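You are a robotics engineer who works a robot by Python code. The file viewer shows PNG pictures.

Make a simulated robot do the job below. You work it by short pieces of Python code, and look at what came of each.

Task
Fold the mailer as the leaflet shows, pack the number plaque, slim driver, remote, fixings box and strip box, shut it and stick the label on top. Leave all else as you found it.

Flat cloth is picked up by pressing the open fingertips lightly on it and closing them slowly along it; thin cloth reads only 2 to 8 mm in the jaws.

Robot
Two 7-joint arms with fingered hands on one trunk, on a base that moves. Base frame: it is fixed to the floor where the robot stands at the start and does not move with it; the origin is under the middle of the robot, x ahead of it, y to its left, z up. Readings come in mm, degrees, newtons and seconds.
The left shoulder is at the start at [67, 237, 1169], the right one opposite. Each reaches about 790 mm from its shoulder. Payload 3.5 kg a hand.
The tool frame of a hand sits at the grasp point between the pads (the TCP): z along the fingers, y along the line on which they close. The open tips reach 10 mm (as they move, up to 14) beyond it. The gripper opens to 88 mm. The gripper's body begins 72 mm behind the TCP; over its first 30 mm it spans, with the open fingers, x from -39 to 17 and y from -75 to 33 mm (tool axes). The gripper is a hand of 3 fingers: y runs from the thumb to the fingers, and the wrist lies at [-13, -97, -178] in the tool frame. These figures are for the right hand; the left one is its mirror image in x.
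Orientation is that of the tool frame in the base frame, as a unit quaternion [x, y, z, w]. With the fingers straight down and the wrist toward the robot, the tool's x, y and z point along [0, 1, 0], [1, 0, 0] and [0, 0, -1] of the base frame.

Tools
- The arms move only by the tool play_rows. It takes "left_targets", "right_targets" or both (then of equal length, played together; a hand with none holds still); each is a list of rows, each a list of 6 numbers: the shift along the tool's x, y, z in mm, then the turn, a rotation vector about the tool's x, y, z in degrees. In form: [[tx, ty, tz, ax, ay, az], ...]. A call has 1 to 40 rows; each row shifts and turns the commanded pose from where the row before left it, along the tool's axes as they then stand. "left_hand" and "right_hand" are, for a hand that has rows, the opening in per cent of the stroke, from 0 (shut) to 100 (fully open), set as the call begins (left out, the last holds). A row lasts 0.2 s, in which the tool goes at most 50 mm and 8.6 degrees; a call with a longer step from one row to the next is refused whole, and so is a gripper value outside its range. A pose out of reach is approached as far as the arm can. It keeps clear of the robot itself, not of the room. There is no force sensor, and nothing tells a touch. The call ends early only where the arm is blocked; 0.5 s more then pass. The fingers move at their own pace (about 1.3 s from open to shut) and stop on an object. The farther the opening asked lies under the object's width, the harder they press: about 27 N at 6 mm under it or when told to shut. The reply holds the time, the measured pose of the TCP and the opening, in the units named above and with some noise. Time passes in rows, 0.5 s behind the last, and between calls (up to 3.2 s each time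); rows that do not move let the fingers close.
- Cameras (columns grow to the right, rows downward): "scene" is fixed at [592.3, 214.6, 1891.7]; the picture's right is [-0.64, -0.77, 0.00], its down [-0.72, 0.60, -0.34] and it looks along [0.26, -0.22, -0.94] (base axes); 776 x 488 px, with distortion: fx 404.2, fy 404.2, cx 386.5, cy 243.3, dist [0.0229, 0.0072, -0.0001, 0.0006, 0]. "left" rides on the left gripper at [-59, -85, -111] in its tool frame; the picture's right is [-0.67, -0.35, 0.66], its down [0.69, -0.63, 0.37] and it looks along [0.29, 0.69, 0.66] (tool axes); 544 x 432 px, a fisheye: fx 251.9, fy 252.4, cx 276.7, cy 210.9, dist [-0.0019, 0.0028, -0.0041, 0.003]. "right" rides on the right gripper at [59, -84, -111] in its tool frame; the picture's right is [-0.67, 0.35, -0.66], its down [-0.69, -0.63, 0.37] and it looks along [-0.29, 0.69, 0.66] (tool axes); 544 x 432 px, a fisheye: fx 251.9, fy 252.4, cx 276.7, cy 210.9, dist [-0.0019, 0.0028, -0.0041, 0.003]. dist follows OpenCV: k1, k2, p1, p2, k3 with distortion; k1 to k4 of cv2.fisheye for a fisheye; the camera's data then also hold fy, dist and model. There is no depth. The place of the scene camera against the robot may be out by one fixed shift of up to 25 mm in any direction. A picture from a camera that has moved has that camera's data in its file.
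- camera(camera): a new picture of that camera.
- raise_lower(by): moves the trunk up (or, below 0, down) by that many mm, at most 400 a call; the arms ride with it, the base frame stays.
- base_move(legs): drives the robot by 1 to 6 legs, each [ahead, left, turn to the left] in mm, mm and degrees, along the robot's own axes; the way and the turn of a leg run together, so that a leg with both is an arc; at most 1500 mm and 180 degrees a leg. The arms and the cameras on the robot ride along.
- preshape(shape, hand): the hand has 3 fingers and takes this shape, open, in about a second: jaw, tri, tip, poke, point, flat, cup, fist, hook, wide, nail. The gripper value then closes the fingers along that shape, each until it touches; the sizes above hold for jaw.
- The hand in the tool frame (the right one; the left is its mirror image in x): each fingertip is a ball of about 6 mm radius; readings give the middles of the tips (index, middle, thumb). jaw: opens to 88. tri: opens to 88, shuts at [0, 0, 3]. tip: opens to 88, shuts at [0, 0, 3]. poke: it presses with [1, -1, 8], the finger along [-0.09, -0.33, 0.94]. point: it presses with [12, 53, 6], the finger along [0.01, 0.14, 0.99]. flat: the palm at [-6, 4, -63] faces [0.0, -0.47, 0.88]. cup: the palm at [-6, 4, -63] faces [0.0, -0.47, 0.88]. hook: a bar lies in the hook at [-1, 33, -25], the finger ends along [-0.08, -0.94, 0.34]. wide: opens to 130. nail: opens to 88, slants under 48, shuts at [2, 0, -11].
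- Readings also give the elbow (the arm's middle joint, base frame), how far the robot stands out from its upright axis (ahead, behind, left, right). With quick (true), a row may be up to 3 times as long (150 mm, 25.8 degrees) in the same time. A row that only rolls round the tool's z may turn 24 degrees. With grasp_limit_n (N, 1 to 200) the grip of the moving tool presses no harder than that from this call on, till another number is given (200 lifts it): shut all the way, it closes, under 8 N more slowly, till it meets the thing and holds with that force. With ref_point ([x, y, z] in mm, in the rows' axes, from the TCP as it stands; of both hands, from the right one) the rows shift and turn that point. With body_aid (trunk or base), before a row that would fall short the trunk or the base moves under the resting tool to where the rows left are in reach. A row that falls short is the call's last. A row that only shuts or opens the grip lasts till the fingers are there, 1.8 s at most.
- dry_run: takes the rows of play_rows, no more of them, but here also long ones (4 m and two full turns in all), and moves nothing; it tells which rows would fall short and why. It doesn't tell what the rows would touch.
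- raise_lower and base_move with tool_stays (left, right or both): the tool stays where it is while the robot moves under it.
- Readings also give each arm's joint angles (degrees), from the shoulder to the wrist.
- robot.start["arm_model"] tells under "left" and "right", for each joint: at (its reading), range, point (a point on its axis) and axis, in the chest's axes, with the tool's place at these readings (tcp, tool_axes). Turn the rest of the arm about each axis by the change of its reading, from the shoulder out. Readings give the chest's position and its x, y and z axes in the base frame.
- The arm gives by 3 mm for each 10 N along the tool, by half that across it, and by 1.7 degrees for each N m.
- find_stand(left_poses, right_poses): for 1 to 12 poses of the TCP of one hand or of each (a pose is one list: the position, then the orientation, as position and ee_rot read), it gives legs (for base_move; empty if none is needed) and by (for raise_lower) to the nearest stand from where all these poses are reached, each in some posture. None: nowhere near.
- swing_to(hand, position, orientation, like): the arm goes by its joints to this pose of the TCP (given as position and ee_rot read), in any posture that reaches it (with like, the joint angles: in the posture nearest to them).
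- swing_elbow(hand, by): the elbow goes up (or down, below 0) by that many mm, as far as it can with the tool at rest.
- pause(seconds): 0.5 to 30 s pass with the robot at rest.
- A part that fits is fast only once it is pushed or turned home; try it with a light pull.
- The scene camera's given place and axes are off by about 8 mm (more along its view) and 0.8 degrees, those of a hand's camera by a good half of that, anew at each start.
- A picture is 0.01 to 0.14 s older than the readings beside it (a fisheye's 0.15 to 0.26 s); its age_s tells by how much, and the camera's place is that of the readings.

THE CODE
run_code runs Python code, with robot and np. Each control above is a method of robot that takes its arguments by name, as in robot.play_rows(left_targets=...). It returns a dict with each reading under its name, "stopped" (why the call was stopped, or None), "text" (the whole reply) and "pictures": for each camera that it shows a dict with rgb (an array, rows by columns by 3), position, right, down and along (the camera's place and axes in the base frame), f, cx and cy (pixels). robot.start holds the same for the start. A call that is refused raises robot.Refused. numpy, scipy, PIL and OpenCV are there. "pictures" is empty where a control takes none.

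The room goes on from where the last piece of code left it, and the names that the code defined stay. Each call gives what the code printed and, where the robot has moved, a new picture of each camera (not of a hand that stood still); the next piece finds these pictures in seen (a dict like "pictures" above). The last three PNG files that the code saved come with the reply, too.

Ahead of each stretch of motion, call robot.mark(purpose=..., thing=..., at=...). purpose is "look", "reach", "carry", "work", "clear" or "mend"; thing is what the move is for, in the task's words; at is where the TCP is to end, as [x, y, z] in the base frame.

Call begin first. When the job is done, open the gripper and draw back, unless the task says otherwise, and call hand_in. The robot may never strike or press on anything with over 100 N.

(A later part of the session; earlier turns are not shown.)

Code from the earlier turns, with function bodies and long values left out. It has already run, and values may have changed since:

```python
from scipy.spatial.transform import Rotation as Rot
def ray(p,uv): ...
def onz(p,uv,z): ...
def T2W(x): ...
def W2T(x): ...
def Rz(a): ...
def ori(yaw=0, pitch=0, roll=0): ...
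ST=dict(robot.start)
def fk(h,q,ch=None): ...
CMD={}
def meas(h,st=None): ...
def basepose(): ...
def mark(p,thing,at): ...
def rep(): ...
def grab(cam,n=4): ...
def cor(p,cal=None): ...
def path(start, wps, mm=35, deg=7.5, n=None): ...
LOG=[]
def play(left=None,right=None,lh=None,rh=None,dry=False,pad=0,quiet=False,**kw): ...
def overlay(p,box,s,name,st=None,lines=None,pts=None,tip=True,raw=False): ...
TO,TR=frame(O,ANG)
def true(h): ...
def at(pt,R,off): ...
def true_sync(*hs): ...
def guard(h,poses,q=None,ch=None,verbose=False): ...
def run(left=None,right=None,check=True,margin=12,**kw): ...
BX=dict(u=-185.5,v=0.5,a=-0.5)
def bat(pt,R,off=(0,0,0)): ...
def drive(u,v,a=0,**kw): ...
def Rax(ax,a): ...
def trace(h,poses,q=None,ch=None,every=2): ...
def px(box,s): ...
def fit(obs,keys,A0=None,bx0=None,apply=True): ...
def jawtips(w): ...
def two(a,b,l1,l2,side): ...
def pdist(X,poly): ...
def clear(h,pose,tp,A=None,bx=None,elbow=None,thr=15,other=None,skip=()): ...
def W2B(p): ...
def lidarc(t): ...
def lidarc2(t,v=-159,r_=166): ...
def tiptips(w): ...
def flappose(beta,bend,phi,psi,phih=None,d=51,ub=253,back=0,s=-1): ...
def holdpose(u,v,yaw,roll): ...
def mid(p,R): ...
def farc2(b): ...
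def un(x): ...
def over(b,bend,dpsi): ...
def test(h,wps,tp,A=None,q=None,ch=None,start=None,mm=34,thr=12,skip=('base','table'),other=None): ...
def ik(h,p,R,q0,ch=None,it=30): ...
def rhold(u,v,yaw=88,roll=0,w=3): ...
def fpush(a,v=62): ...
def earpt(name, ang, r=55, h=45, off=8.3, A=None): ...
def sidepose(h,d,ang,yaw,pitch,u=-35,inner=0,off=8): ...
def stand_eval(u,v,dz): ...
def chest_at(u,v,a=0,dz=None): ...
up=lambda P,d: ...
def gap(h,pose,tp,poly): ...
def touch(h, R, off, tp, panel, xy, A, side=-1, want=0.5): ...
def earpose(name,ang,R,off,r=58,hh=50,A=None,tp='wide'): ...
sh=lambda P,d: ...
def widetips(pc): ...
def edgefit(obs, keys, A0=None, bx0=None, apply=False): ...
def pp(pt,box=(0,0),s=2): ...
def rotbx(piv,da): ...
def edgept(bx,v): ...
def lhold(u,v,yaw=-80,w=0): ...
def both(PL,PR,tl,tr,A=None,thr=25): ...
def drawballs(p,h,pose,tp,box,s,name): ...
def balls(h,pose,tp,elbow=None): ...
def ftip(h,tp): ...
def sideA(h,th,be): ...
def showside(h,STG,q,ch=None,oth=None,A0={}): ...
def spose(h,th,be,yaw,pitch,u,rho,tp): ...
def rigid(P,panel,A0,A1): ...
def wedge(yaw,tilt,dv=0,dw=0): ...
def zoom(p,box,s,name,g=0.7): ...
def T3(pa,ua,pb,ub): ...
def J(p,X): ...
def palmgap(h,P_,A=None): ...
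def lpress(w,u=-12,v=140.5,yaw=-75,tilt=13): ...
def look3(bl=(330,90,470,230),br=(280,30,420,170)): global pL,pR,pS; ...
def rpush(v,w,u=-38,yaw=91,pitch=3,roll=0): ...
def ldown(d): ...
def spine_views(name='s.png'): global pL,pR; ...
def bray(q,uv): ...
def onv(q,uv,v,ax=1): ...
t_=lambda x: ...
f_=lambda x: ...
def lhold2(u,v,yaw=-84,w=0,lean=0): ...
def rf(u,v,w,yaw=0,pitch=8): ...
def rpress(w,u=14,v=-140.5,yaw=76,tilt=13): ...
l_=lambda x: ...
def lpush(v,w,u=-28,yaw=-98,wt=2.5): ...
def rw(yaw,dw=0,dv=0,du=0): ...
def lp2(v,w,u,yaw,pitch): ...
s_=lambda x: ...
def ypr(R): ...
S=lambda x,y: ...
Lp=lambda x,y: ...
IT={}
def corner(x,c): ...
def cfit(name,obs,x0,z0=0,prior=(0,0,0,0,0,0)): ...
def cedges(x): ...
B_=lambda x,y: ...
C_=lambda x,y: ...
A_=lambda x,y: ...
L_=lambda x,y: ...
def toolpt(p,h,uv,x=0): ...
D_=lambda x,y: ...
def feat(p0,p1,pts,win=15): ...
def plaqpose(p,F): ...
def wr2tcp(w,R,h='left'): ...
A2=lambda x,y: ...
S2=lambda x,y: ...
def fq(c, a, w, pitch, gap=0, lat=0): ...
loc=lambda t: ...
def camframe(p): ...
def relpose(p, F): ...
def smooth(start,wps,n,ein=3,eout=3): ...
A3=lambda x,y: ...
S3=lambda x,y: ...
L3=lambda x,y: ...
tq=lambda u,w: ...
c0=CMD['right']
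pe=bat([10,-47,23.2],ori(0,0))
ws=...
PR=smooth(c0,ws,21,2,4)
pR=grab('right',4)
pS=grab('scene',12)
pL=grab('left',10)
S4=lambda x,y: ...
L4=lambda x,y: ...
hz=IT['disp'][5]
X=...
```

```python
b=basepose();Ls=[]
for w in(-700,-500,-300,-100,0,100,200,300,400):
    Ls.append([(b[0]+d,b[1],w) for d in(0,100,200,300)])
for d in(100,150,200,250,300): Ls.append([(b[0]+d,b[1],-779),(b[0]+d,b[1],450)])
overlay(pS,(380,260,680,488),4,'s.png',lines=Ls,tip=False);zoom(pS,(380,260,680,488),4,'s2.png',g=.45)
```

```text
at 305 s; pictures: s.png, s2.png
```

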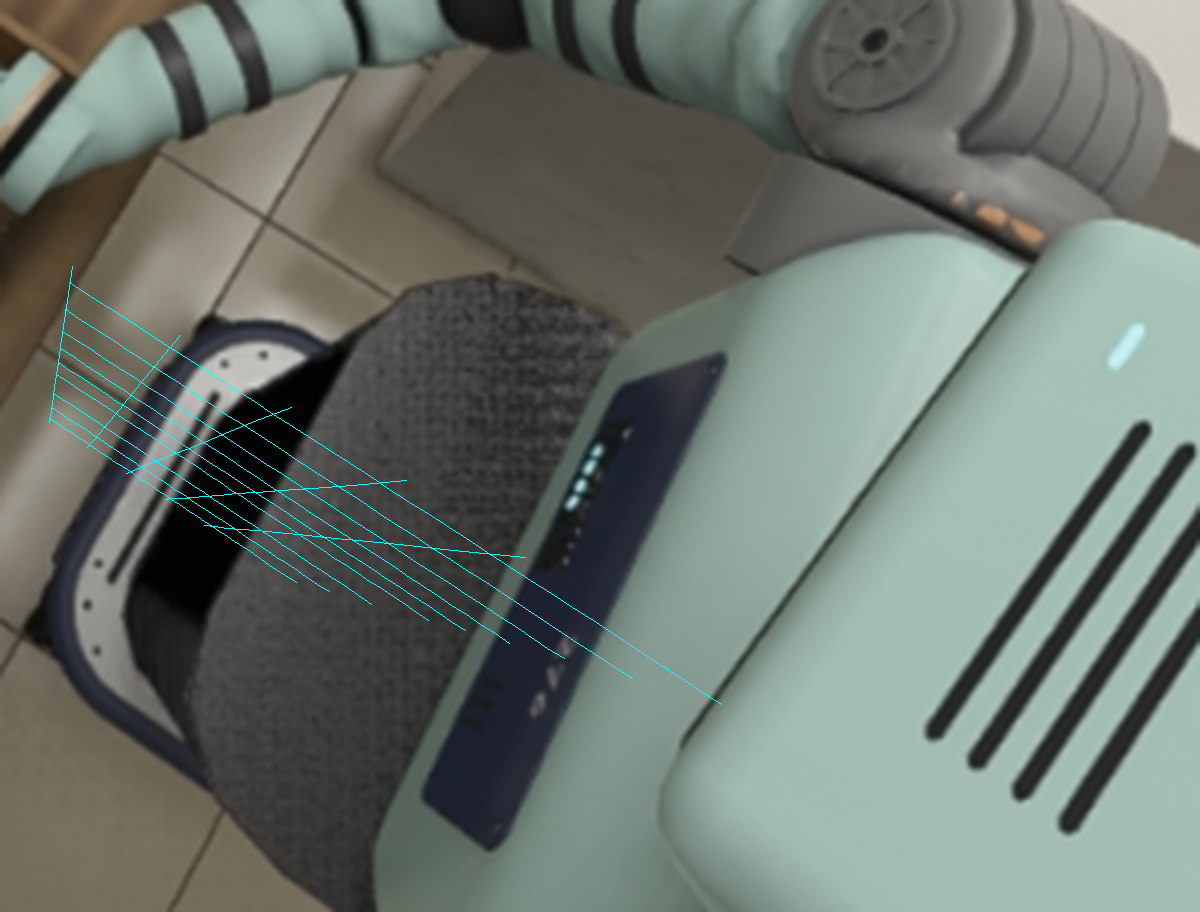

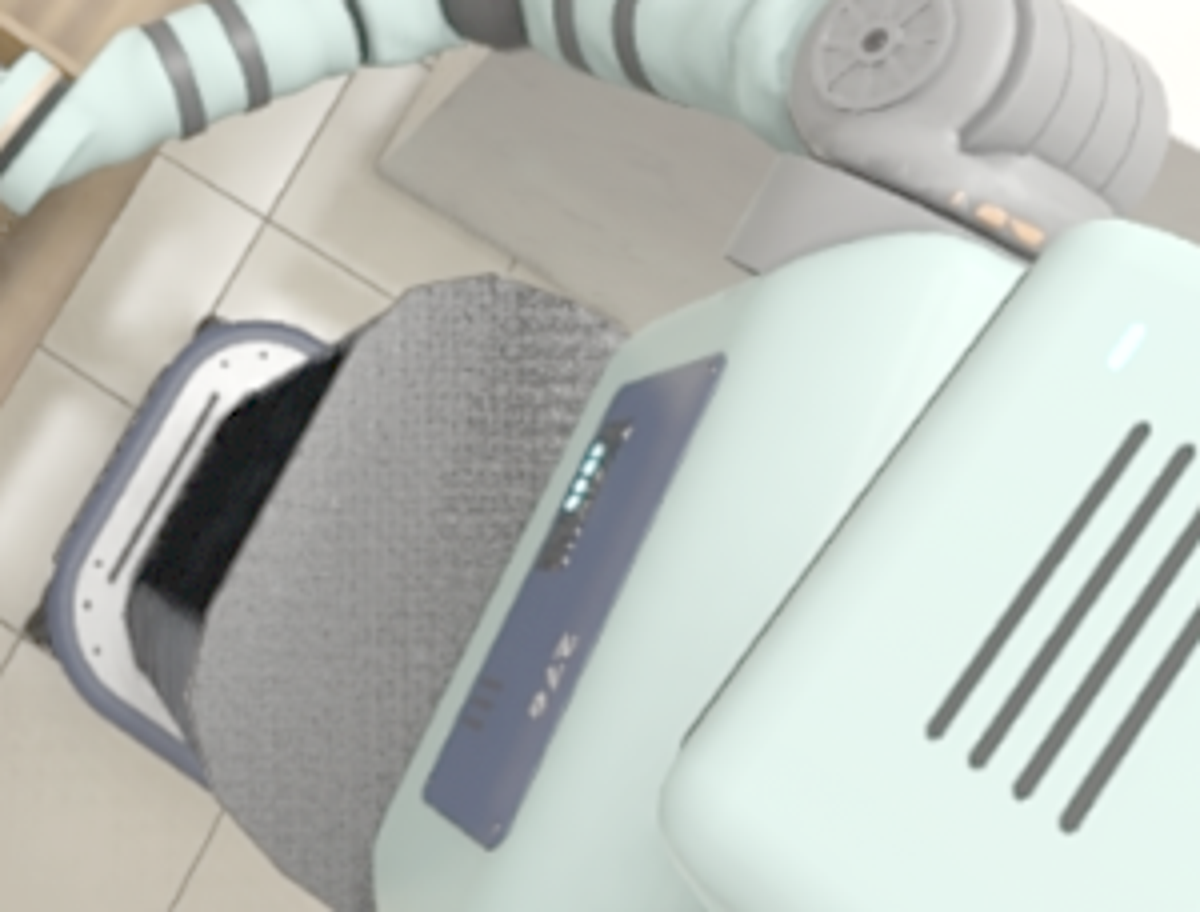

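```python
def body3(pa,ba,pb,bb):
    A_=np.zeros((3,3));b_=np.zeros(3);q=cor(pS);LL=[]
    for uv,bs in((pa,ba),(pb,bb)):
        o=Rz(-bs[2])@(np.ravel(W2T(q['position']))-[bs[0],bs[1],0]);d=Rz(-bs[2])@TR.T@ray(q,np.array([uv]))[0];Mx=np.eye(3)-np.outer(d,d);A_+=Mx;b_+=Mx@o;LL.append((Mx,o))
    X=np.linalg.solve(A_,b_);return X.round(),[round(float(np.linalg.norm(Mx@(X-o))),1) for Mx,o in LL]
S5=lambda x,y:pp((x,y),(380,260),4);b0=(-656.2,-11,-.4);b1_=basepose()
for n,a_,c_ in(('grey front right',(1072,748),(405,290)),('grey front left',(966,905),(208,615)),('base wheel R',(909,722),(208,320)),('base wheel L',(822,880),(28,635)),('slot R',(912,758),(216,396)),('slot L',(858,846),(113,581)),('panel TR',(1277,826),(724,355)),('led',(1197,852),(597,449))):
    print(n,body3(pp(a_),b0,S5(*c_),b1_))
def bodyz(uv,w): return (Rz(-b1_[2])@(np.ravel(W2T(onz(cor(pS),[S5(*uv)],T2W([0,0,w])[2])))-[b1_[0],b1_[1],0])).round()
for w in(0,100,200): print(w,[bodyz(uv,w)[:2].tolist() for uv in[(490,273),(445,277),(405,290),(300,450),(208,615),(192,680),(197,745),(215,795),(280,870)]])
print([bodyz(uv,-560)[:2].tolist() for uv in[(330,345),(270,320),(210,330),(130,430),(55,570),(48,625),(85,700),(205,790)]])
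print([bodyz(uv,-540)[:2].tolist() for uv in[(290,365),(228,410),(130,590),(125,640),(150,700)]])
```

```text
grey front right (array([ 159., -112.,  248.]), [1.9, 1.9])
grey front left (array([156.,  73., 149.]), [5.4, 5.4])
base wheel R (array([ 208., -185., -754.]), [4.1, 4.1])
base wheel L (array([ 206.,  191., -741.]), [1.3, 1.3])
slot R (array([ 153., -132., -858.]), [2.3, 2.3])
slot L (array([  139.,   101., -1062.]), [1.9, 1.9])
panel TR (array([  73., -101.,  467.]), [2.2, 2.2])
led (array([ 74., -67., 375.]), [1.7, 1.7])
0 [[86.0, -206.0], [110.0, -188.0], [128.0, -166.0], [138.0, -39.0], [140.0, 78.0], [130.0, 115.0], [109.0, 145.0], [87.0, 162.0], [35.0, 176.0]]
100 [[102.0, -180.0], [124.0, -163.0], [141.0, -143.0], [150.0, -28.0], [151.0, 79.0], [142.0, 113.0], [123.0, 139.0], [103.0, 155.0], [55.0, 168.0]]
200 [[118.0, -154.0], [138.0, -138.0], [153.0, -121.0], [161.0, -17.0], [162.0, 79.0], [154.0, 110.0], [137.0, 134.0], [119.0, 148.0], [76.0, 159.0]]
[[98.0, -204.0], [160.0, -193.0], [206.0, -153.0], [225.0, -28.0], [220.0, 119.0], [200.0, 164.0], [138.0, 200.0], [7.0, 204.0]]
[[124.0, -163.0], [154.0, -94.0], [152.0, 96.0], [134.0, 136.0], [89.0, 166.0]]
at 305 s; pictures: none, as the robot has not moved
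```

```python
xr=IT['remote'];xs=IT['strip']
gr=(np.array([xr[0],xr[1],10.]),ori(xr[2],0));gs=(np.array([xs[0],xs[1],11.]),ori(xs[2],0))
q=np.array(ST['left_joint angles'],float);_,_,pts=fk('left',q);pts=[np.ravel(W2T(p_)) for p_ in pts];print([p_.round() for p_ in pts])
for q4 in(2,10,20,30,40):
    q_=q.copy();q_[3]=q4;pt_=fk('left',q_)[2];print(q4,np.linalg.norm(pt_[5]-pt_[1]).round())
def reach(g,st,q0=(60,30,10,30,20,-50,0)):
    ch=chest_at(*st);q_,e,el,wr=ik('left',*g,q0,ch,it=80);s_=np.ravel(W2T(fk('left',q_,ch)[2][1]));return round(float(np.linalg.norm(wr-s_))),round(e,3),q_.round().tolist(),np.ravel(el).round().tolist()
for a_ in(-35,-40,-45,-50,-55,-60):
    print(a_,'remote',reach(gr,(-420,60,a_)),'strip',reach(gs,(-420,110,a_)))
def quat(R): return Rot.from_matrix(TR@R).as_quat().tolist()
print(robot.find_stand(left_poses=[list(map(float,T2W(g_[0])))+quat(g_[1]) for g_ in(gr,gs)])['text'])
```

```text
[array([-511.,  143.,  474.]), array([-504.,  210.,  475.]), array([-476.,  250.,  399.]), array([-386.,  332.,  225.]), array([-299.,  297.,  247.]), array([-153.,  206.,  337.]), array([-118.,  206.,  295.])]
2 588.0
10 590.0
20 588.0
30 582.0
40 571.0
-35 remote (587, np.float64(0.102), [51.0, 34.0, 33.0, 4.0, -8.0, -33.0, 34.0], [-4.0, 224.0, 312.0]) strip (588, np.float64(0.089), [43.0, 34.0, 51.0, 18.0, -19.0, -44.0, 45.0], [19.0, 313.0, 356.0])
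-40 remote (588, np.float64(0.04), [42.0, 35.0, 31.0, 18.0, 2.0, -41.0, 34.0], [35.0, 205.0, 355.0]) strip (590, np.float64(0.017), [46.0, 46.0, 56.0, 1.0, -35.0, -32.0, 52.0], [17.0, 293.0, 324.0])
-45 remote (586, np.float64(0.0), [34.0, 38.0, 29.0, 25.0, 11.0, -44.0, 36.0], [16.0, 211.0, 300.0]) strip (583, np.float64(0.0), [28.0, 40.0, 37.0, 28.0, 5.0, -49.0, 50.0], [6.0, 298.0, 292.0])
-50 remote (576, np.float64(0.0), [25.0, 38.0, 35.0, 37.0, 15.0, -50.0, 37.0], [7.0, 214.0, 275.0]) strip (575, np.float64(0.0), [20.0, 40.0, 44.0, 37.0, 9.0, -53.0, 48.0], [0.0, 295.0, 273.0])
-55 remote (567, np.float64(0.001), [17.0, 38.0, 41.0, 43.0, 18.0, -53.0, 36.0], [3.0, 212.0, 261.0]) strip (568, np.float64(0.0), [12.0, 40.0, 50.0, 42.0, 12.0, -55.0, 47.0], [-2.0, 292.0, 264.0])
-60 remote (560, np.float64(0.0), [10.0, 38.0, 47.0, 48.0, 21.0, -55.0, 35.0], [1.0, 209.0, 254.0]) strip (564, np.float64(0.0), [6.0, 39.0, 56.0, 45.0, 15.0, -56.0, 46.0], [-3.0, 287.0, 258.0])
legs: [[225.0, 75.0, 0.0], [0.0, 0.0, -15.0]]
by: -200.0
at 305 s; pictures: scene
```

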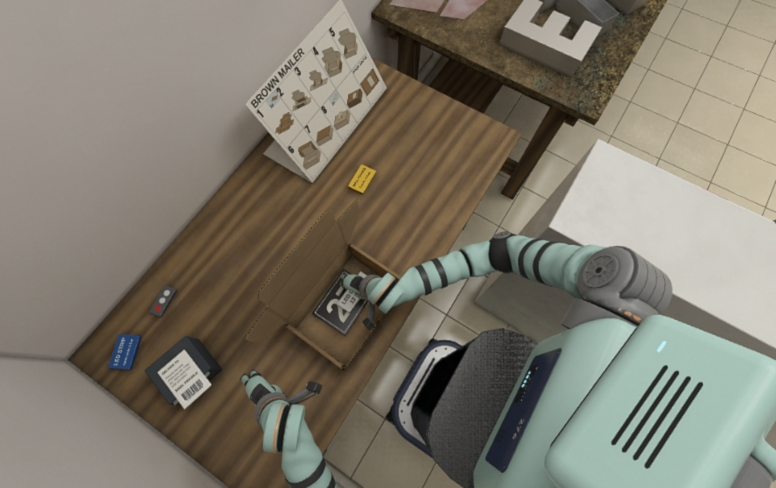

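```python
SA=(-468,-55,0);SB=(-664,86,-60);SC=(-416,86,-60)
lpre=(np.array([122,262,122.]),ori(10,0))
PL=smooth(CMD['left'],[(np.array([40,235,150.]),ori(4,2)),lpre],12,2,2)
c0=CMD['right'];rpark=(np.array([-120,-295,245.]),ori(0,5))
PR=[c0,c0]+smooth(c0,[up(c0,35),sh(c0,[-8,-8,100]),(np.array([-90,-190,185.]),ori(-1,2)),rpark],12,2,2)
qL=trace('left',PL,every=3);qR=trace('right',PR,every=3)
for p_ in PL: print(clear('left',p_,widetips(45),thr=30,skip=('base','table')),end='')
print()
for p_ in PR: print(clear('right',p_,widetips(42),thr=20,skip=('base','table')),end='')
guard('right',PR)
# turn with the left tool staying, right arm riding
b=np.array(basepose());_,_,el,wr=ik('right',*rpark,qR);Bs=balls('right',rpark,widetips(42),np.ravel(el));X=np.array([x_[1] for x_ in Bs]);rr=np.array([x_[2] for x_ in Bs]);X=np.r_[X,[np.ravel(el)]];rr=np.r_[rr,70]
Xb=(X-[b[0],b[1],0])@Rz(b[2])
def arc(s0,s1,t):
    th=np.radians(s1[2]-s0[2]);d=np.array(s1[:2])-s0[:2]
    if abs(th)<1e-3: return (*(np.array(s0[:2])+d*t),s0[2])
    Mx=lambda a_:np.array([[np.sin(a_),-(1-np.cos(a_))],[1-np.cos(a_),np.sin(a_)]]);return (*(np.array(s0[:2])+Mx(th*t)@np.linalg.solve(Mx(th),d)),s0[2]+np.degrees(th)*t)
q_=qL
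for t in np.linspace(0,1,7):
    st=arc(b,SB,t);q_,e,el,wr=ik('left',*lpre,q_,chest_at(*st));Y=Xb@Rz(st[2]).T+[st[0],st[1],0]
    d=np.linalg.norm(np.c_[np.maximum(Y[:,0]+405,0),np.maximum(Y[:,1]+477,0),np.maximum(Y[:,2]-154,0)],axis=1)-rr
    print(np.round(st),'q',q_.round(),'el',np.ravel(el).round(),'e %.3f'%e,'right arm to block',d.min().round(),'base to wall',round(442-(st[1]+185*np.sin(np.radians(-st[2]))+135*np.cos(np.radians(st[2]))+70)))
ch=chest_at(*SC);l2_=sh(lpre,[248,0,0]);trace('left',path(l2_,[up(gr,50),gr]),q=q_,ch=ch,every=1)
for d in range(0,250,25): print(clear('left',sh(lpre,[d,0,0]),widetips(45),elbow=np.ravel(el)+[d,0,0],thr=40,skip=('base','table')),end='')
```

```text
max step 19 mm 1.3 deg
max step 36 mm 0.8 deg
   0 [-38. 195. 162.] q [ 21.  27. -15. 110.  45. -98.  58.] el [-380.  331.  227.] wr [-144.  208.  335.] e 0.000
   3 [  5. 219. 157.] q [ 27.  28. -14.  98.  45. -92.  54.] el [-353.  332.  243.] wr [-100.  228.  330.] e 0.000
   6 [ 55. 241. 147.] q [ 34.  28. -14.  83.  43. -84.  50.] el [-318.  324.  264.] wr [-48. 244. 322.] e 0.000
   9 [105. 258. 129.] q [ 44.  26. -16.  62.  40. -74.  45.] el [-277.  303.  294.] wr [  6. 255. 306.] e 0.000
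   11 [122. 262. 122.] q [ 48.  25. -17.  52.  39. -69.  43.] el [-261.  292.  308.] wr [ 24. 258. 300.] e 0.001
   0 [ -57. -104.   23.] q [ 31.  19. -50.  86.  26. -82.  85.] el [-339. -332.  229.] wr [-155. -113.  201.] e 0.000
   3 [ -57. -104.   56.] q [ 31.  20. -47.  92.  30. -89.  85.] el [-336. -336.  231.] wr [-155. -113.  234.] e 0.000
   6 [ -71. -127.  144.] q [  30.   22.  -38.  109.   42. -109.   86.] el [-339. -352.  234.] wr [-170. -136.  321.] e 0.000
   9 [ -96. -211.  199.] q [  24.   34.  -27.  125.   54. -114.   83.] el [-370. -419.  248.] wr [-201. -222.  372.] e 0.000
   12 [-117. -285.  240.] q [  17.   46.  -13.  134.   65. -111.   78.] el [-409. -477.  276.] wr [-229. -298.  410.] e 0.000
   13 [-120. -295.  245.] q [  15.   48.  -11.  134.   66. -110.   76.] el [-416. -484.  281.] wr [-232. -308.  414.] e 0.000
{}{}{}{}{}{}{}{}{}{}{}{}
{'middle/back': 19}{'middle/back': 19}{'middle/back': 19}{}{}{}{}{}{}{}{}{}{}{}right clear {'block': 44, 'wall': 486, 'table': 191, 'lim': 9} e 0.001 end q [  15.   48.  -11.  134.   66. -110.   76.] elbow [-416. -484.  281.] wrist [-232. -308.  414.]
[-528.  -30.    0.] q [ 48.  25. -17.  52.  39. -69.  43.] el [-261.  292.  308.] e 0.001 right arm to block 57.0 base to wall 268
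[-558.  -22.  -10.] q [ 41.  33. -11.  57.  41. -71.  46.] el [-259.  303.  302.] e 0.000 right arm to block 57.0 base to wall 230
[-586.   -9.  -20.] q [ 34.  41.  -6.  61.  43. -72.  49.] el [-257.  315.  300.] e 0.000 right arm to block 57.0 base to wall 191
[-612.   10.  -30.] q [ 24.  48.   1.  65.  46. -72.  52.] el [-254.  327.  301.] e 0.000 right arm to block 62.0 base to wall 153
[-634.   32.  -40.] q [ 12.  54.   9.  68.  49. -72.  56.] el [-251.  340.  307.] e 0.000 right arm to block 85.0 base to wall 118
[-651.   58.  -50.] q [ -1.  58.  17.  70.  52. -70.  60.] el [-246.  352.  318.] e 0.000 right arm to block 87.0 base to wall 86
[-664.   86.  -60.] q [-16.  59.  27.  72.  54. -68.  63.] el [-242.  362.  332.] e 0.000 right arm to block 95.0 base to wall 58
   0 [373. 237.  98.] q [-11.  57.  22.  69.  50. -66.  64.] el [ 13. 341. 318.] wr [275. 233. 276.] e 0.000
   1 [376. 212.  74.] q [ -5.  55.  18.  65.  45. -64.  65.] el [ 18. 317. 306.] wr [278. 207. 252.] e 0.000
   2 [377. 197.  45.] q [ -1.  52.  14.  59.  41. -60.  65.] el [ 21. 296. 295.] wr [280. 193. 223.] e 0.000
   3 [377. 197.  10.] q [  3.  50.  12.  50.  38. -52.  62.] el [ 23. 276. 287.] wr [280. 193. 188.] e 0.000
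{'cam/ll': 31}{'cam/ll': 34}{}{}{}{}{}{}{}{}
at 305 s; pictures: none, as the robot has not moved
```

```python
SB=(-690,60,-60);SC=(-416,60,-60)
lpre=(np.array([120,255,122.]),ori(10,0));rpark=(np.array([-85,-315,225.]),ori(0,5))
PL=smooth(CMD['left'],[(np.array([40,230,150.]),ori(4,2)),lpre],13,2,2)
PR=[c0,c0]+smooth(c0,[up(c0,35),sh(c0,[-8,-8,100]),(np.array([-80,-200,175.]),ori(-1,2)),rpark],12,2,2)
for p_ in PL[-4:]: print(clear('left',p_,widetips(45),thr=30,skip=('base','table')),end='')
for p_ in PR[-7:]: print(clear('right',p_,widetips(42),thr=30,skip=('base','table')),end='')
mark('clear','slim driver',rpark[0])
r=run(PL,PR,rh=42)
pS=grab('scene',6);zoom(pS,(270,230,420,380),6.5,'s.png')
b=np.array(basepose());q_=ST['left_joint angles']
for t in np.linspace(0,1,5):
    st=arc(b,SB,t);q_,e,el,wr=ik('left',*lpre,q_,chest_at(*st));print(np.round(st),'q',q_.round(),'el',np.ravel(el).round(),'e %.3f'%e)
```

```text
max step 17 mm 1.2 deg
max step 37 mm 0.8 deg
{}{'cam/ll': 29}{'cam/ll': 26}{'cam/ll': 25}{}{}{}{}{}{}{}left clear {'block': 726, 'wall': 33, 'table': 209, 'lim': 34} e 0.001 end q [ 48.  24. -17.  54.  38. -70.  44.] elbow [-262.  291.  306.] wrist [ 22. 251. 300.]
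right clear {'block': 50, 'wall': 486, 'table': 191, 'lim': 18} e 0.001 end q [ 17.  51. -13. 125.  62. -97.  69.] elbow [-410. -494.  295.] wrist [-197. -328.  394.]
dry 14 rows ok
t 309.1 stopped None base [-528.1  -30.3    0.3] chest z 1254.2
left [121.  254.8 122.2]  err [ 1.  -0.2  0.2] rot [-0.1 -0.2 -0.2] w 56.3 wide elbow [-266.  295.  300.] q [ 46.  25. -16.  56.  38. -71.  44.]
    tips [[-4.8, 34.4, 2.4], [8.9, 35.0, 2.5], [-0.4, -35.7, 1.8]] -> [[155.7, 255.9, 119.9], [154.0, 269.5, 119.8], [85.9, 248.3, 120.2]]
right [ -84.6 -315.1  223.8]  err [ 0.4 -0.1 -1.2] rot [-0.2  0.3 -0.1] w 55.3 wide elbow [-411. -498.  296.] q [ 17.  51. -14. 126.  62. -98.  71.]
    tips [[5.0, 33.0, 3.3], [-8.8, 32.8, 3.2], [0.3, -34.1, 2.8]] -> [[-51.4, -310.2, 223.1], [-51.7, -324.0, 223.3], [-118.3, -314.7, 218.2]]
[-528.  -30.    0.] q [ 47.  24. -16.  54.  38. -70.  44.] el [-262.  290.  305.] e 0.000
[-576.  -25.  -15.] q [ 38.  37.  -8.  59.  42. -71.  47.] el [-261.  299.  301.] e 0.000
[-621.   -7.  -30.] q [ 25.  49.   1.  62.  47. -70.  49.] el [-259.  309.  306.] e 0.000
[-660.   22.  -45.] q [  8.  57.  12.  62.  52. -67.  52.] el [-256.  317.  320.] e 0.000
[-690.   60.  -60.] q [-12.  61.  26.  62.  57. -63.  55.] el [-253.  322.  340.] e 0.000
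at 309 s; pictures: scene, right, left, s.png
```

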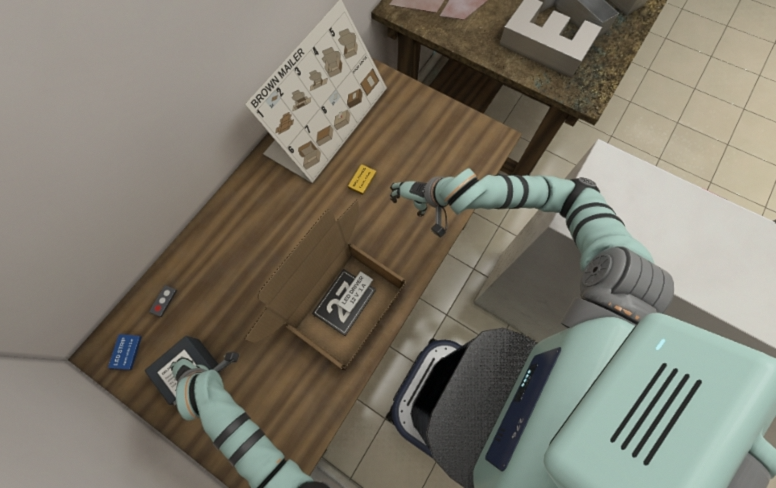

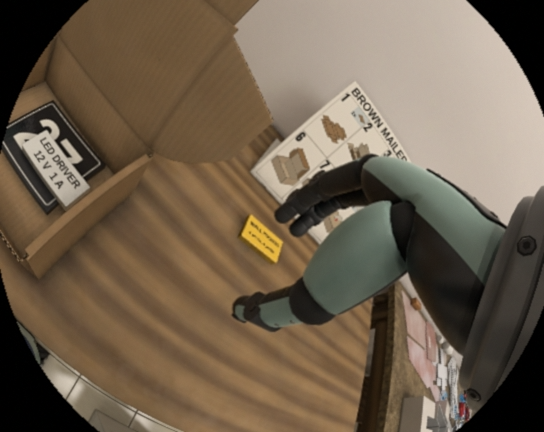

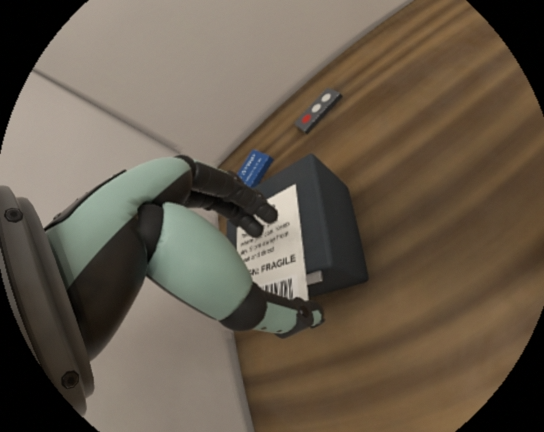

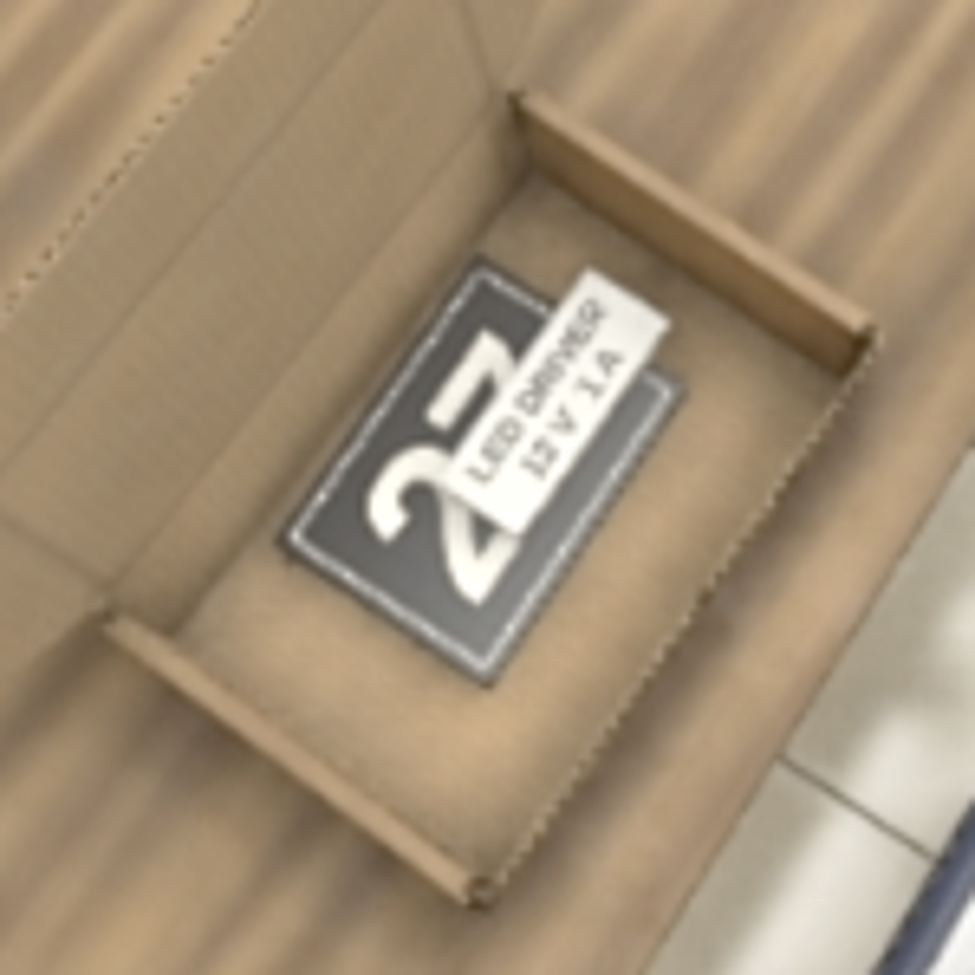

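```python
pLlab=grab('left',10);pSlab=grab('scene',2)
mark('reach','remote',gr[0])
r=drive(*SB,tool_stays='left');true_sync();rep();print(r['stands out'])
```

```text
t 318.3 stopped None base [-693.7   63.   -60.4] chest z 1255.1
left [120.3 254.8 121.4]  err [-0.6  0.   0.9] rot [0. 0. 0.] w 56.3 wide elbow [-256.  318.  328.] q [-12.  59.  30.  62.  55. -64.  52.]
    tips [[-4.8, 34.4, 2.4], [8.9, 35.0, 2.5], [-0.4, -35.7, 1.8]] -> [[155.0, 255.9, 118.9], [153.2, 269.5, 118.8], [85.2, 248.3, 119.7]]
right [-718.3 -465.3  223.6]  err [0.5 0.1 0.3] rot [0. 0. 0.] w 55.3 wide elbow [-1033.  -276.   295.] q [ 17.  51. -14. 126.  62. -98.  70.]
    tips [[5.0, 33.0, 3.3], [-8.8, 32.8, 3.2], [0.3, -34.1, 2.8]] -> [[-697.7, -491.7, 223.0], [-709.8, -498.3, 223.1], [-734.6, -435.7, 218.0]]
[501.0, 262.0, 864.0, 542.0]
at 318 s; pictures: scene, right
```

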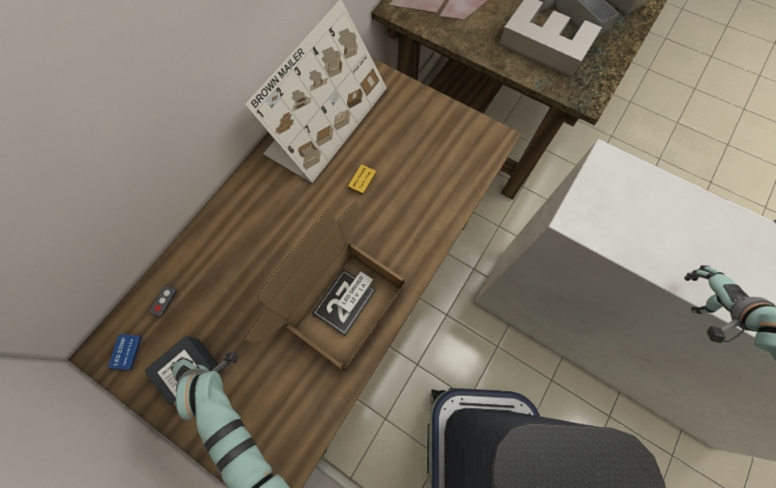

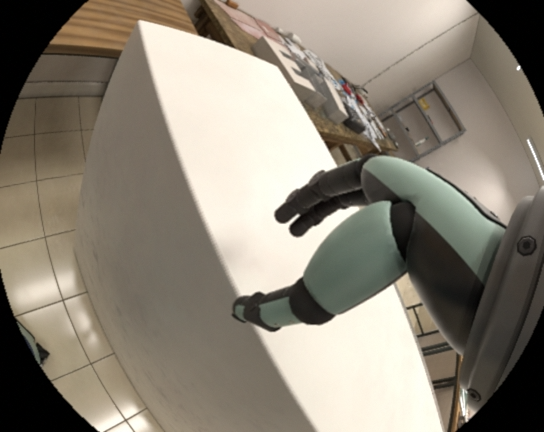

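```python
r=drive(-419,60,-60.4);print(r['stopped']);true_sync();rep()
pL=grab('left',8);zoom(pL,(0,0,544,432),2,'l.png')
```

```text
!! clock: 324.8
left_position: [1152.5, 602.8, 901.2]
left_ee_rot: [0.516, 0.856, -0.002, 0.001]
left_gripper_width: 56.3
left_shape: wide
left_fingertips: [[-4.8, 34.4, 2.4], [8.9, 35.0, 2.5], [-0.4, -35.7, 1.8]]
left_joint angles: [-11.8, 58.7, 29.5, 62.1, 55.2, -64.4, 52.3]
left_elbow: [774.9, 545.1, 1109.5]
right_position: [576.2, -342.5, 1003.0]
right_ee_rot: [0.915, 0.402, 0.015, 0.038]
right_gripper_width: 55.3
right_shape: wide
right_fingertips: [[5.0, 33.0, 3.3], [-8.8, 32.8, 3.2], [0.3, -34.1, 2.8]]
right_joint angles: [16.8, 51.2, -13.6, 125.9, 61.8, -98.1, 70.4]
right_elbow: [217.7, -259.8, 1075.5]
trunk travel left (down, up): [-330.0, 125.0]
robot x, y, heading: [436.6, 166.8, -42.5]
stands out: [501.0, 261.0, 864.0, 542.0]
chest position: [429.9, 177.9, 1254.2]
chest axes: [[0.7388, -0.6725, -0.0439], [0.6731, 0.7395, -0.001], [0.0331, -0.0289, 0.999]]
stopped in leg 1: the robot was blocked (the scanner: something stands in the base's way); the commanded pose is now the measured one
stopped in leg 1: the robot was blocked (the scanner: something stands in the base's way); the commanded pose is now the measured one
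t 324.8 stopped stopped in leg 1: the robot was blocked (the scanner: something stands in the base's way); the commanded pose is now the measured one base [-442.2   58.1  -60.6] chest z 1254.2
left [373.6 250.8 122.3]  err [-0.6  0.4  0.4] rot [0. 0. 0.] w 56.3 wide elbow [ -3. 313. 331.] q [-12.  59.  30.  62.  55. -64.  52.]
    tips [[-4.8, 34.4, 2.4], [8.9, 35.0, 2.5], [-0.4, -35.7, 1.8]] -> [[408.3, 251.9, 119.8], [406.6, 265.5, 119.7], [338.5, 244.3, 120.6]]
right [-467.2 -469.4  224.1]  err [-0.6 -0.1 -0.2] rot [0. 0. 0.] w 55.3 wide elbow [-782. -280.  297.] q [ 17.  51. -14. 126.  62. -98.  70.]
    tips [[5.0, 33.0, 3.3], [-8.8, 32.8, 3.2], [0.3, -34.1, 2.8]] -> [[-446.6, -495.8, 223.5], [-458.7, -502.4, 223.6], [-483.5, -439.8, 218.5]]
at 325 s; pictures: scene, right, left, l.png
```

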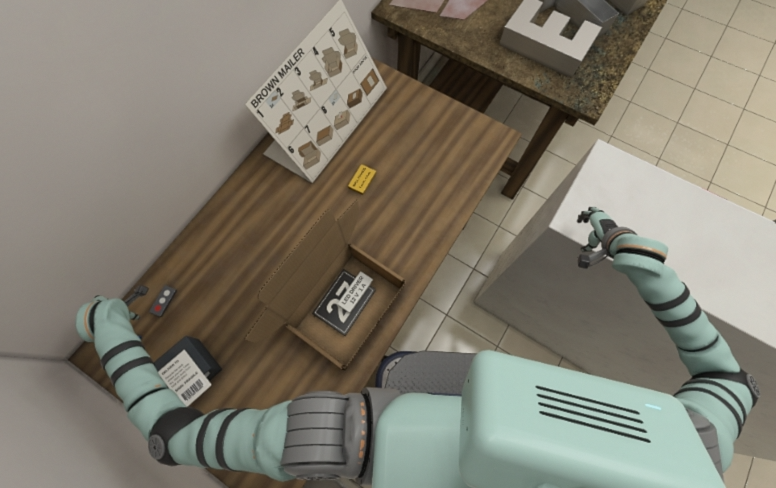

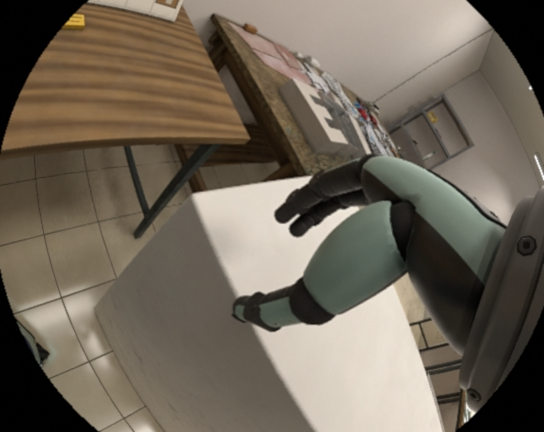

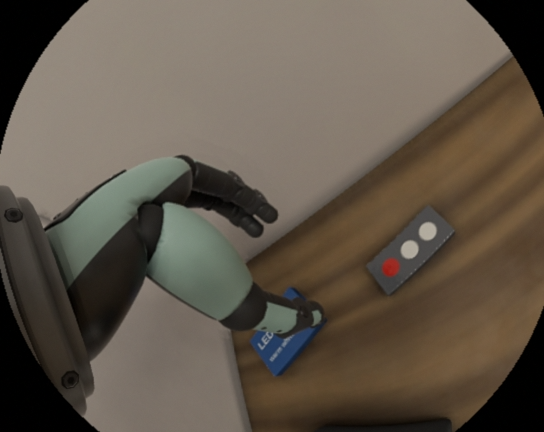

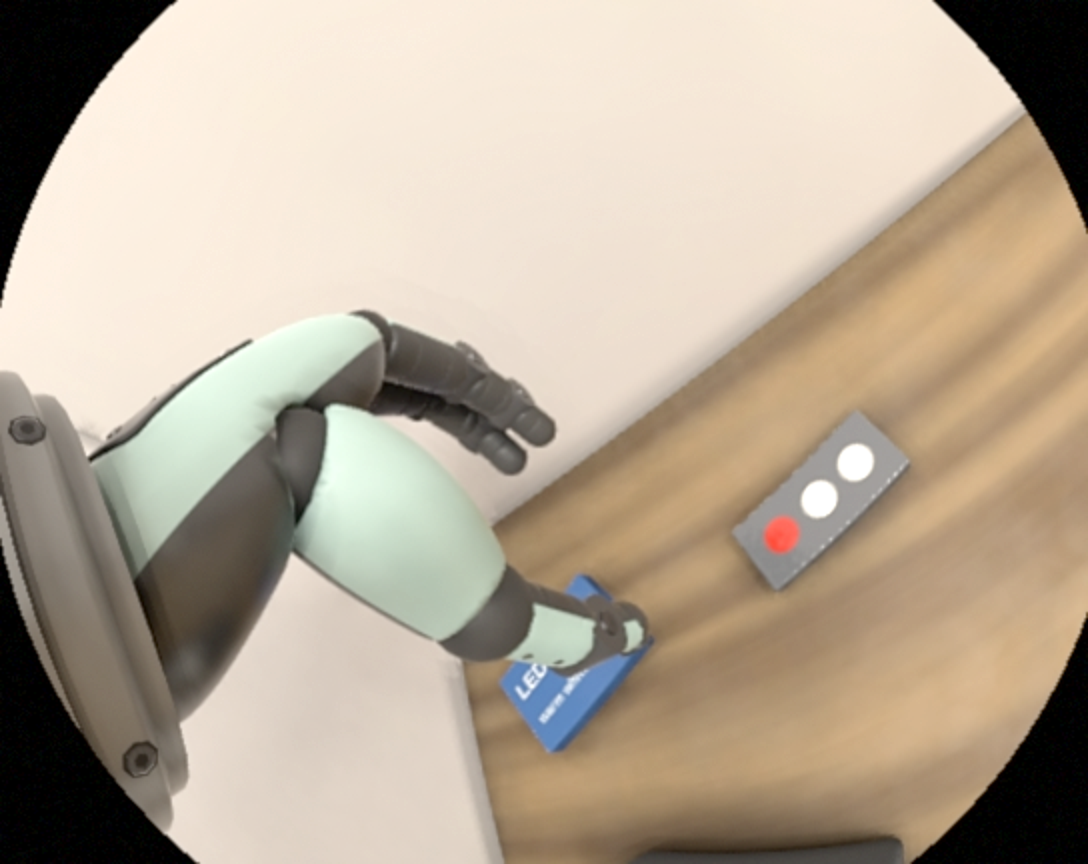

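```python
zoom(pL,(355,195,465,305),9,'a.png',g=.6);zoom(pL,(240,275,340,385),9,'b.png',g=.6)
```

```text
at 325 s; pictures: a.png, b.png
```

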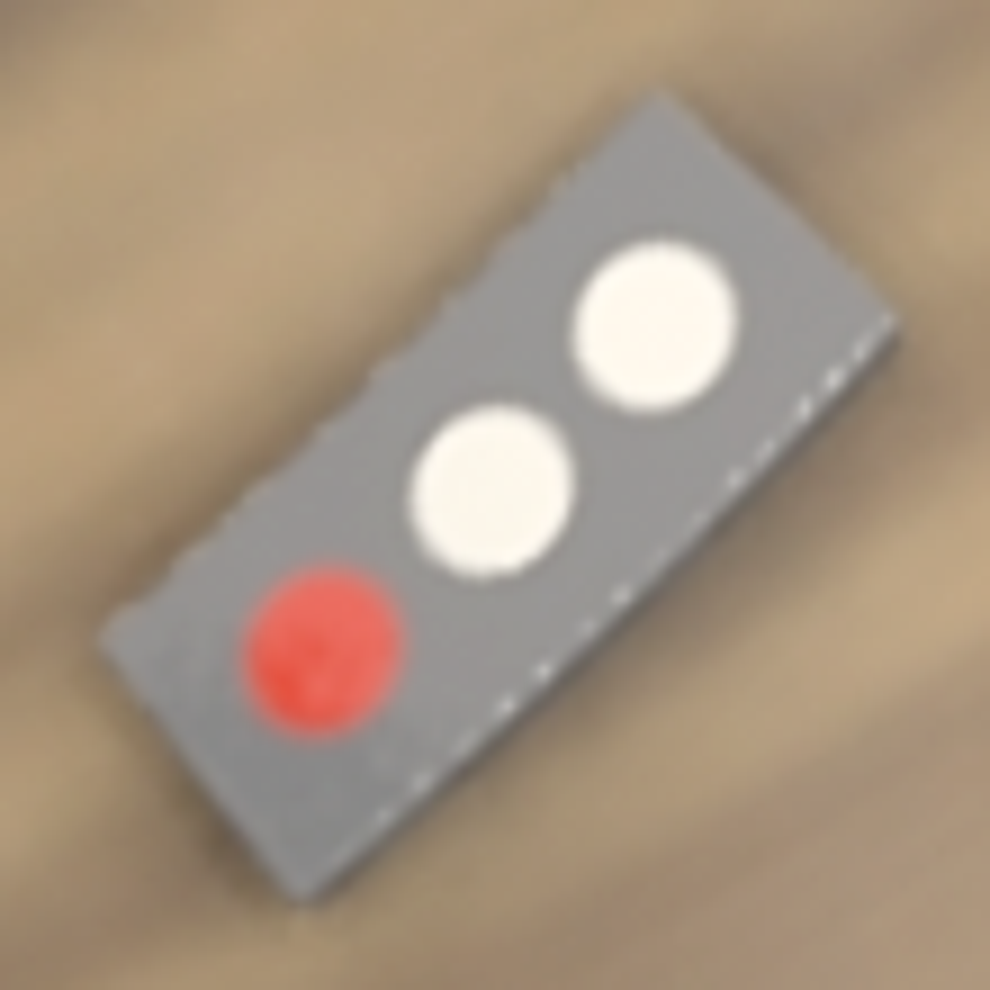

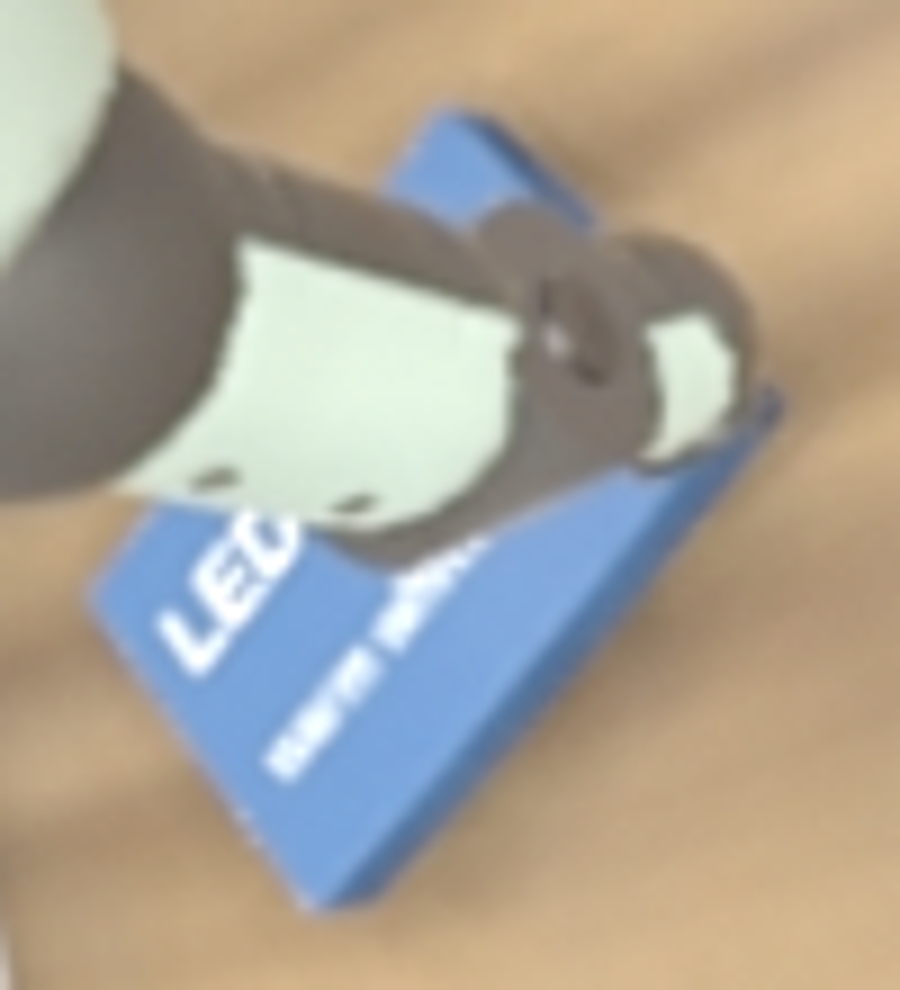

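```python
a9=lambda x,y:pp((x,y),(355,195),9);b9=lambda x,y:pp((x,y),(240,275),9)
obr=[(pL,(1,1,1),a9(92,637)),(pL,(1,-1,1),a9(658,80)),(pL,(-1,-1,1),a9(896,318)),(pL,(-1,-1,0),a9(906,338)),(pL,(-1,1,1),a9(296,898)),(pL,(-1,1,0),a9(312,914))]
cfit('remote',obr,IT['remote'][:6],prior=(0,0,0,0,0,.5))
obs_=[(pL,(1,1,1),b9(84,595)),(pL,(1,-1,1),b9(445,100)),(pL,(1,-1,0),b9(488,115)),(pL,(-1,1,1),b9(318,915)),(pL,(-1,1,0),b9(378,908)),(pL,(-1,-1,0),b9(792,398))]
cfit('strip',obs_,IT['strip'][:6],prior=(0,0,0,0,0,.05))
xr=IT['remote'];NT=np.array([0,0,-11.5]);gr=at([xr[0],xr[1],8],ori(xr[2],0),NT);print(gr[0])
P1=path(CMD['left'],[up(gr,45),gr]);trace('left',P1,every=1);play(left=P1,dry=True)
for l in LOG:
    for h in('left','right'):
        if l[h+'_shape']=='nail': print(l['clock'],h,l[h+'_gripper_width'],l[h+'_fingertips'],(meas(h,l)[0]).round(1),ypr(meas(h,l)[1]))
```

```text
remote u,v,a,du,dv,h [380.2 196.3  11.1  35.9  80.4   7. ] res [ 0.3 -0.1 -0.5  0.3  0.6 -0.2 -0.1  0.  -0.4  0.5  0.  -0.6]
strip u,v,a,du,dv,h [367.8 348.8  27.7  56.4  85.1  10.4] res [ 0.4  0.1 -0.6 -0.   0.4 -0.3  0.1  0.1 -0.3 -0.1 -0.1  0.2]
[380.19323773 196.25329038  -3.5       ]
   0 [376. 235.  98.] q [ -7.  57.  26.  59.  51. -62.  53.] el [  2. 297. 320.] wr [279. 230. 276.] e 0.000
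   1 [378. 219.  75.] q [ -3.  55.  23.  55.  47. -59.  54.] el [  6. 279. 310.] wr [280. 214. 253.] e 0.000
   2 [379. 203.  51.] q [  1.  54.  20.  49.  43. -55.  54.] el [ 11. 258. 302.] wr [282. 197. 229.] e 0.000
   3 [380. 196.  25.] q [  6.  52.  17.  42.  40. -50.  51.] el [ 16. 237. 298.] wr [283. 190. 203.] e 0.000
   4 [380. 196.  -4.] q [ 12.  51.  14.  29.  39. -40.  45.] el [ 24. 210. 298.] wr [282. 190. 174.] e 0.001
dry 5 rows ok
6.7 right 43.9 [[1.5, 28.2, -10.6], [-7.2, -3.4, -40.8], [0.1, -28.0, -12.2]] [-170.1  -57.9   71.7] [-0.2 10.2 -0.1]
7.9 right 43.9 [[1.5, 28.2, -10.6], [-7.2, -3.4, -40.8], [0.1, -28.0, -12.2]] [-166.9  -57.9   37.2] [-0.5  4.8 -0.2]
8.4 right 43.9 [[1.5, 28.2, -10.6], [-7.2, -3.4, -40.8], [0.1, -28.0, -12.2]] [-166.7  -57.9   37.4] [-0.5  4.8 -0.2]
8.9 right 43.9 [[1.5, 28.2, -10.6], [-7.2, -3.4, -40.8], [0.1, -28.0, -12.2]] [-166.8  -58.    37.4] [-0.5  4.8 -0.2]
9.4 right 43.9 [[1.5, 28.2, -10.6], [-7.2, -3.4, -40.8], [0.1, -28.0, -12.2]] [-166.8  -58.    37.4] [-0.5  4.8 -0.2]
9.8 right 43.9 [[1.5, 28.2, -10.6], [-7.2, -3.4, -40.8], [0.1, -28.0, -12.2]] [-167.   -57.9   37.5] [-0.5  4.8 -0.2]
10.3 right 43.9 [[1.5, 28.2, -10.6], [-7.2, -3.4, -40.8], [0.1, -28.0, -12.2]] [-167.5  -58.1   38.5] [-0.5  5.  -0.2]
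10.9 right 43.9 [[1.5, 28.2, -10.6], [-7.2, -3.4, -40.8], [0.1, -28.0, -12.2]] [-167.9  -58.1   38.6] [-0.3  5.  -0.2]
12.0 right 43.9 [[1.5, 28.2, -10.6], [-7.2, -3.4, -40.8], [0.1, -28.0, -12.2]] [-159.3  -56.7    5.2] [ 0.1  5.  -0.3]
12.7 right 43.9 [[1.5, 28.2, -10.6], [-7.2, -3.4, -40.8], [0.1, -28.0, -12.2]] [-161.2  -54.6    5.1] [ 0.1  5.  -0.3]
13.4 right 43.9 [[1.5, 28.2, -10.6], [-7.2, -3.4, -40.8], [0.1, -28.0, -12.2]] [-161.1  -55.6    2.1] [ 0.1  5.  -0.3]
14.1 right 43.9 [[1.5, 28.2, -10.6], [-7.2, -3.4, -40.8], [0.1, -28.0, -12.2]] [-160.7  -57.2    0.5] [ 0.1  5.  -0.3]
14.8 right 43.9 [[1.5, 28.2, -10.6], [-7.2, -3.4, -40.8], [0.1, -28.0, -12.2]] [-161.   -55.1   -0.9] [ 0.1  4.9 -0.4]
16.3 right 46.2 [[1.5, 28.2, -10.6], [-7.2, -3.4, -40.8], [0.3, -29.4, -10.9]] [-146.1  -54.9    0.2] [ 0.3  4.7 -0.4]
17.4 right 44.1 [[1.5, 28.2, -10.6], [-7.2, -3.4, -40.8], [0.0, -28.3, -12.3]] [-139.9  -57.1   13.2] [ 0.1  5.  -0.3]
19.7 right 44.1 [[1.5, 28.2, -10.6], [-7.2, -3.4, -40.8], [0.0, -28.3, -12.3]] [-240.3  -74.7   15.5] [15.3 30.  -0.4]
21.1 right 44.1 [[1.5, 28.2, -10.6], [-7.2, -3.4, -40.8], [0.0, -28.3, -12.3]] [-240.2  -74.8   15.4] [15.2 29.9 -0.5]
24.0 right 44.1 [[1.5, 28.2, -10.6], [-7.2, -3.4, -40.8], [0.0, -28.3, -12.3]] [-240.1  -75.    15.2] [15.2 29.9 -0.5]
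26.1 right 44.1 [[1.5, 28.2, -10.6], [-7.2, -3.4, -40.8], [0.0, -28.3, -12.3]] [-166.8 -116.2   36.6] [10.1 17.6  0.9]
30.0 right 44.1 [[1.5, 28.2, -10.6], [-7.2, -3.4, -40.8], [0.0, -28.3, -12.3]] [  80.9 -245.5    9.6] [-0.1 -5.  -0.3]
31.8 right 44.1 [[1.1, 27.4, -11.8], [-7.2, -3.4, -40.8], [0.0, -28.3, -12.3]] [  13.6 -245.5   -0.8] [-0.1 -4.9 -0.1]
34.7 right 44.0 [[1.1, 27.4, -11.8], [-7.2, -3.4, -40.8], [0.0, -28.3, -12.3]] [-124.9 -242.7   39.3] [-0.2 -5.  -0.1]
39.2 right 44.4 [[1.1, 27.4, -11.8], [-7.2, -3.4, -40.8], [0.2, -29.2, -11.6]] [-314.2  -66.7   -1.9] [14.5 30.   0.2]
43.9 right 44.1 [[1.1, 27.4, -11.8], [-7.2, -3.4, -40.8], [0.2, -29.2, -11.6]] [-286.1  -66.1   62.2] [14.9 30.   0.1]
48.3 right 44.2 [[1.1, 27.4, -11.8], [-7.2, -3.4, -40.8], [0.2, -29.2, -11.6]] [-105.4 -219.8   33.8] [56.3 36.1 -0.1]
53.3 right 44.2 [[1.1, 27.4, -11.8], [-7.2, -3.4, -40.8], [0.2, -29.2, -11.6]] [  24.6 -218.9   33.4] [56.4 36.1 -0.1]
55.2 right 44.2 [[1.1, 27.4, -11.8], [-7.2, -3.4, -40.8], [0.2, -29.2, -11.6]] [  91.  -150.4   51.2] [55.5 42.   0.2]
58.3 right 44.7 [[1.1, 27.4, -11.8], [-7.2, -3.4, -40.8], [0.2, -29.8, -10.6]] [  89.1 -148.7   59. ] [57.8 43.4 -2.7]
60.7 right 43.9 [[1.1, 27.4, -11.8], [-7.2, -3.4, -40.8], [-0.2, -27.7, -12.1]] [  -8.1 -131.1  163.5] [125.9  36.6 -75.5]
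64.2 right 44.2 [[1.1, 27.4, -11.8], [-7.2, -3.4, -40.8], [0.5, -29.3, -11.4]] [-179.6 -127.2  149.9] [ 148.  -15. -102.]
at 325 s; pictures: scene
```

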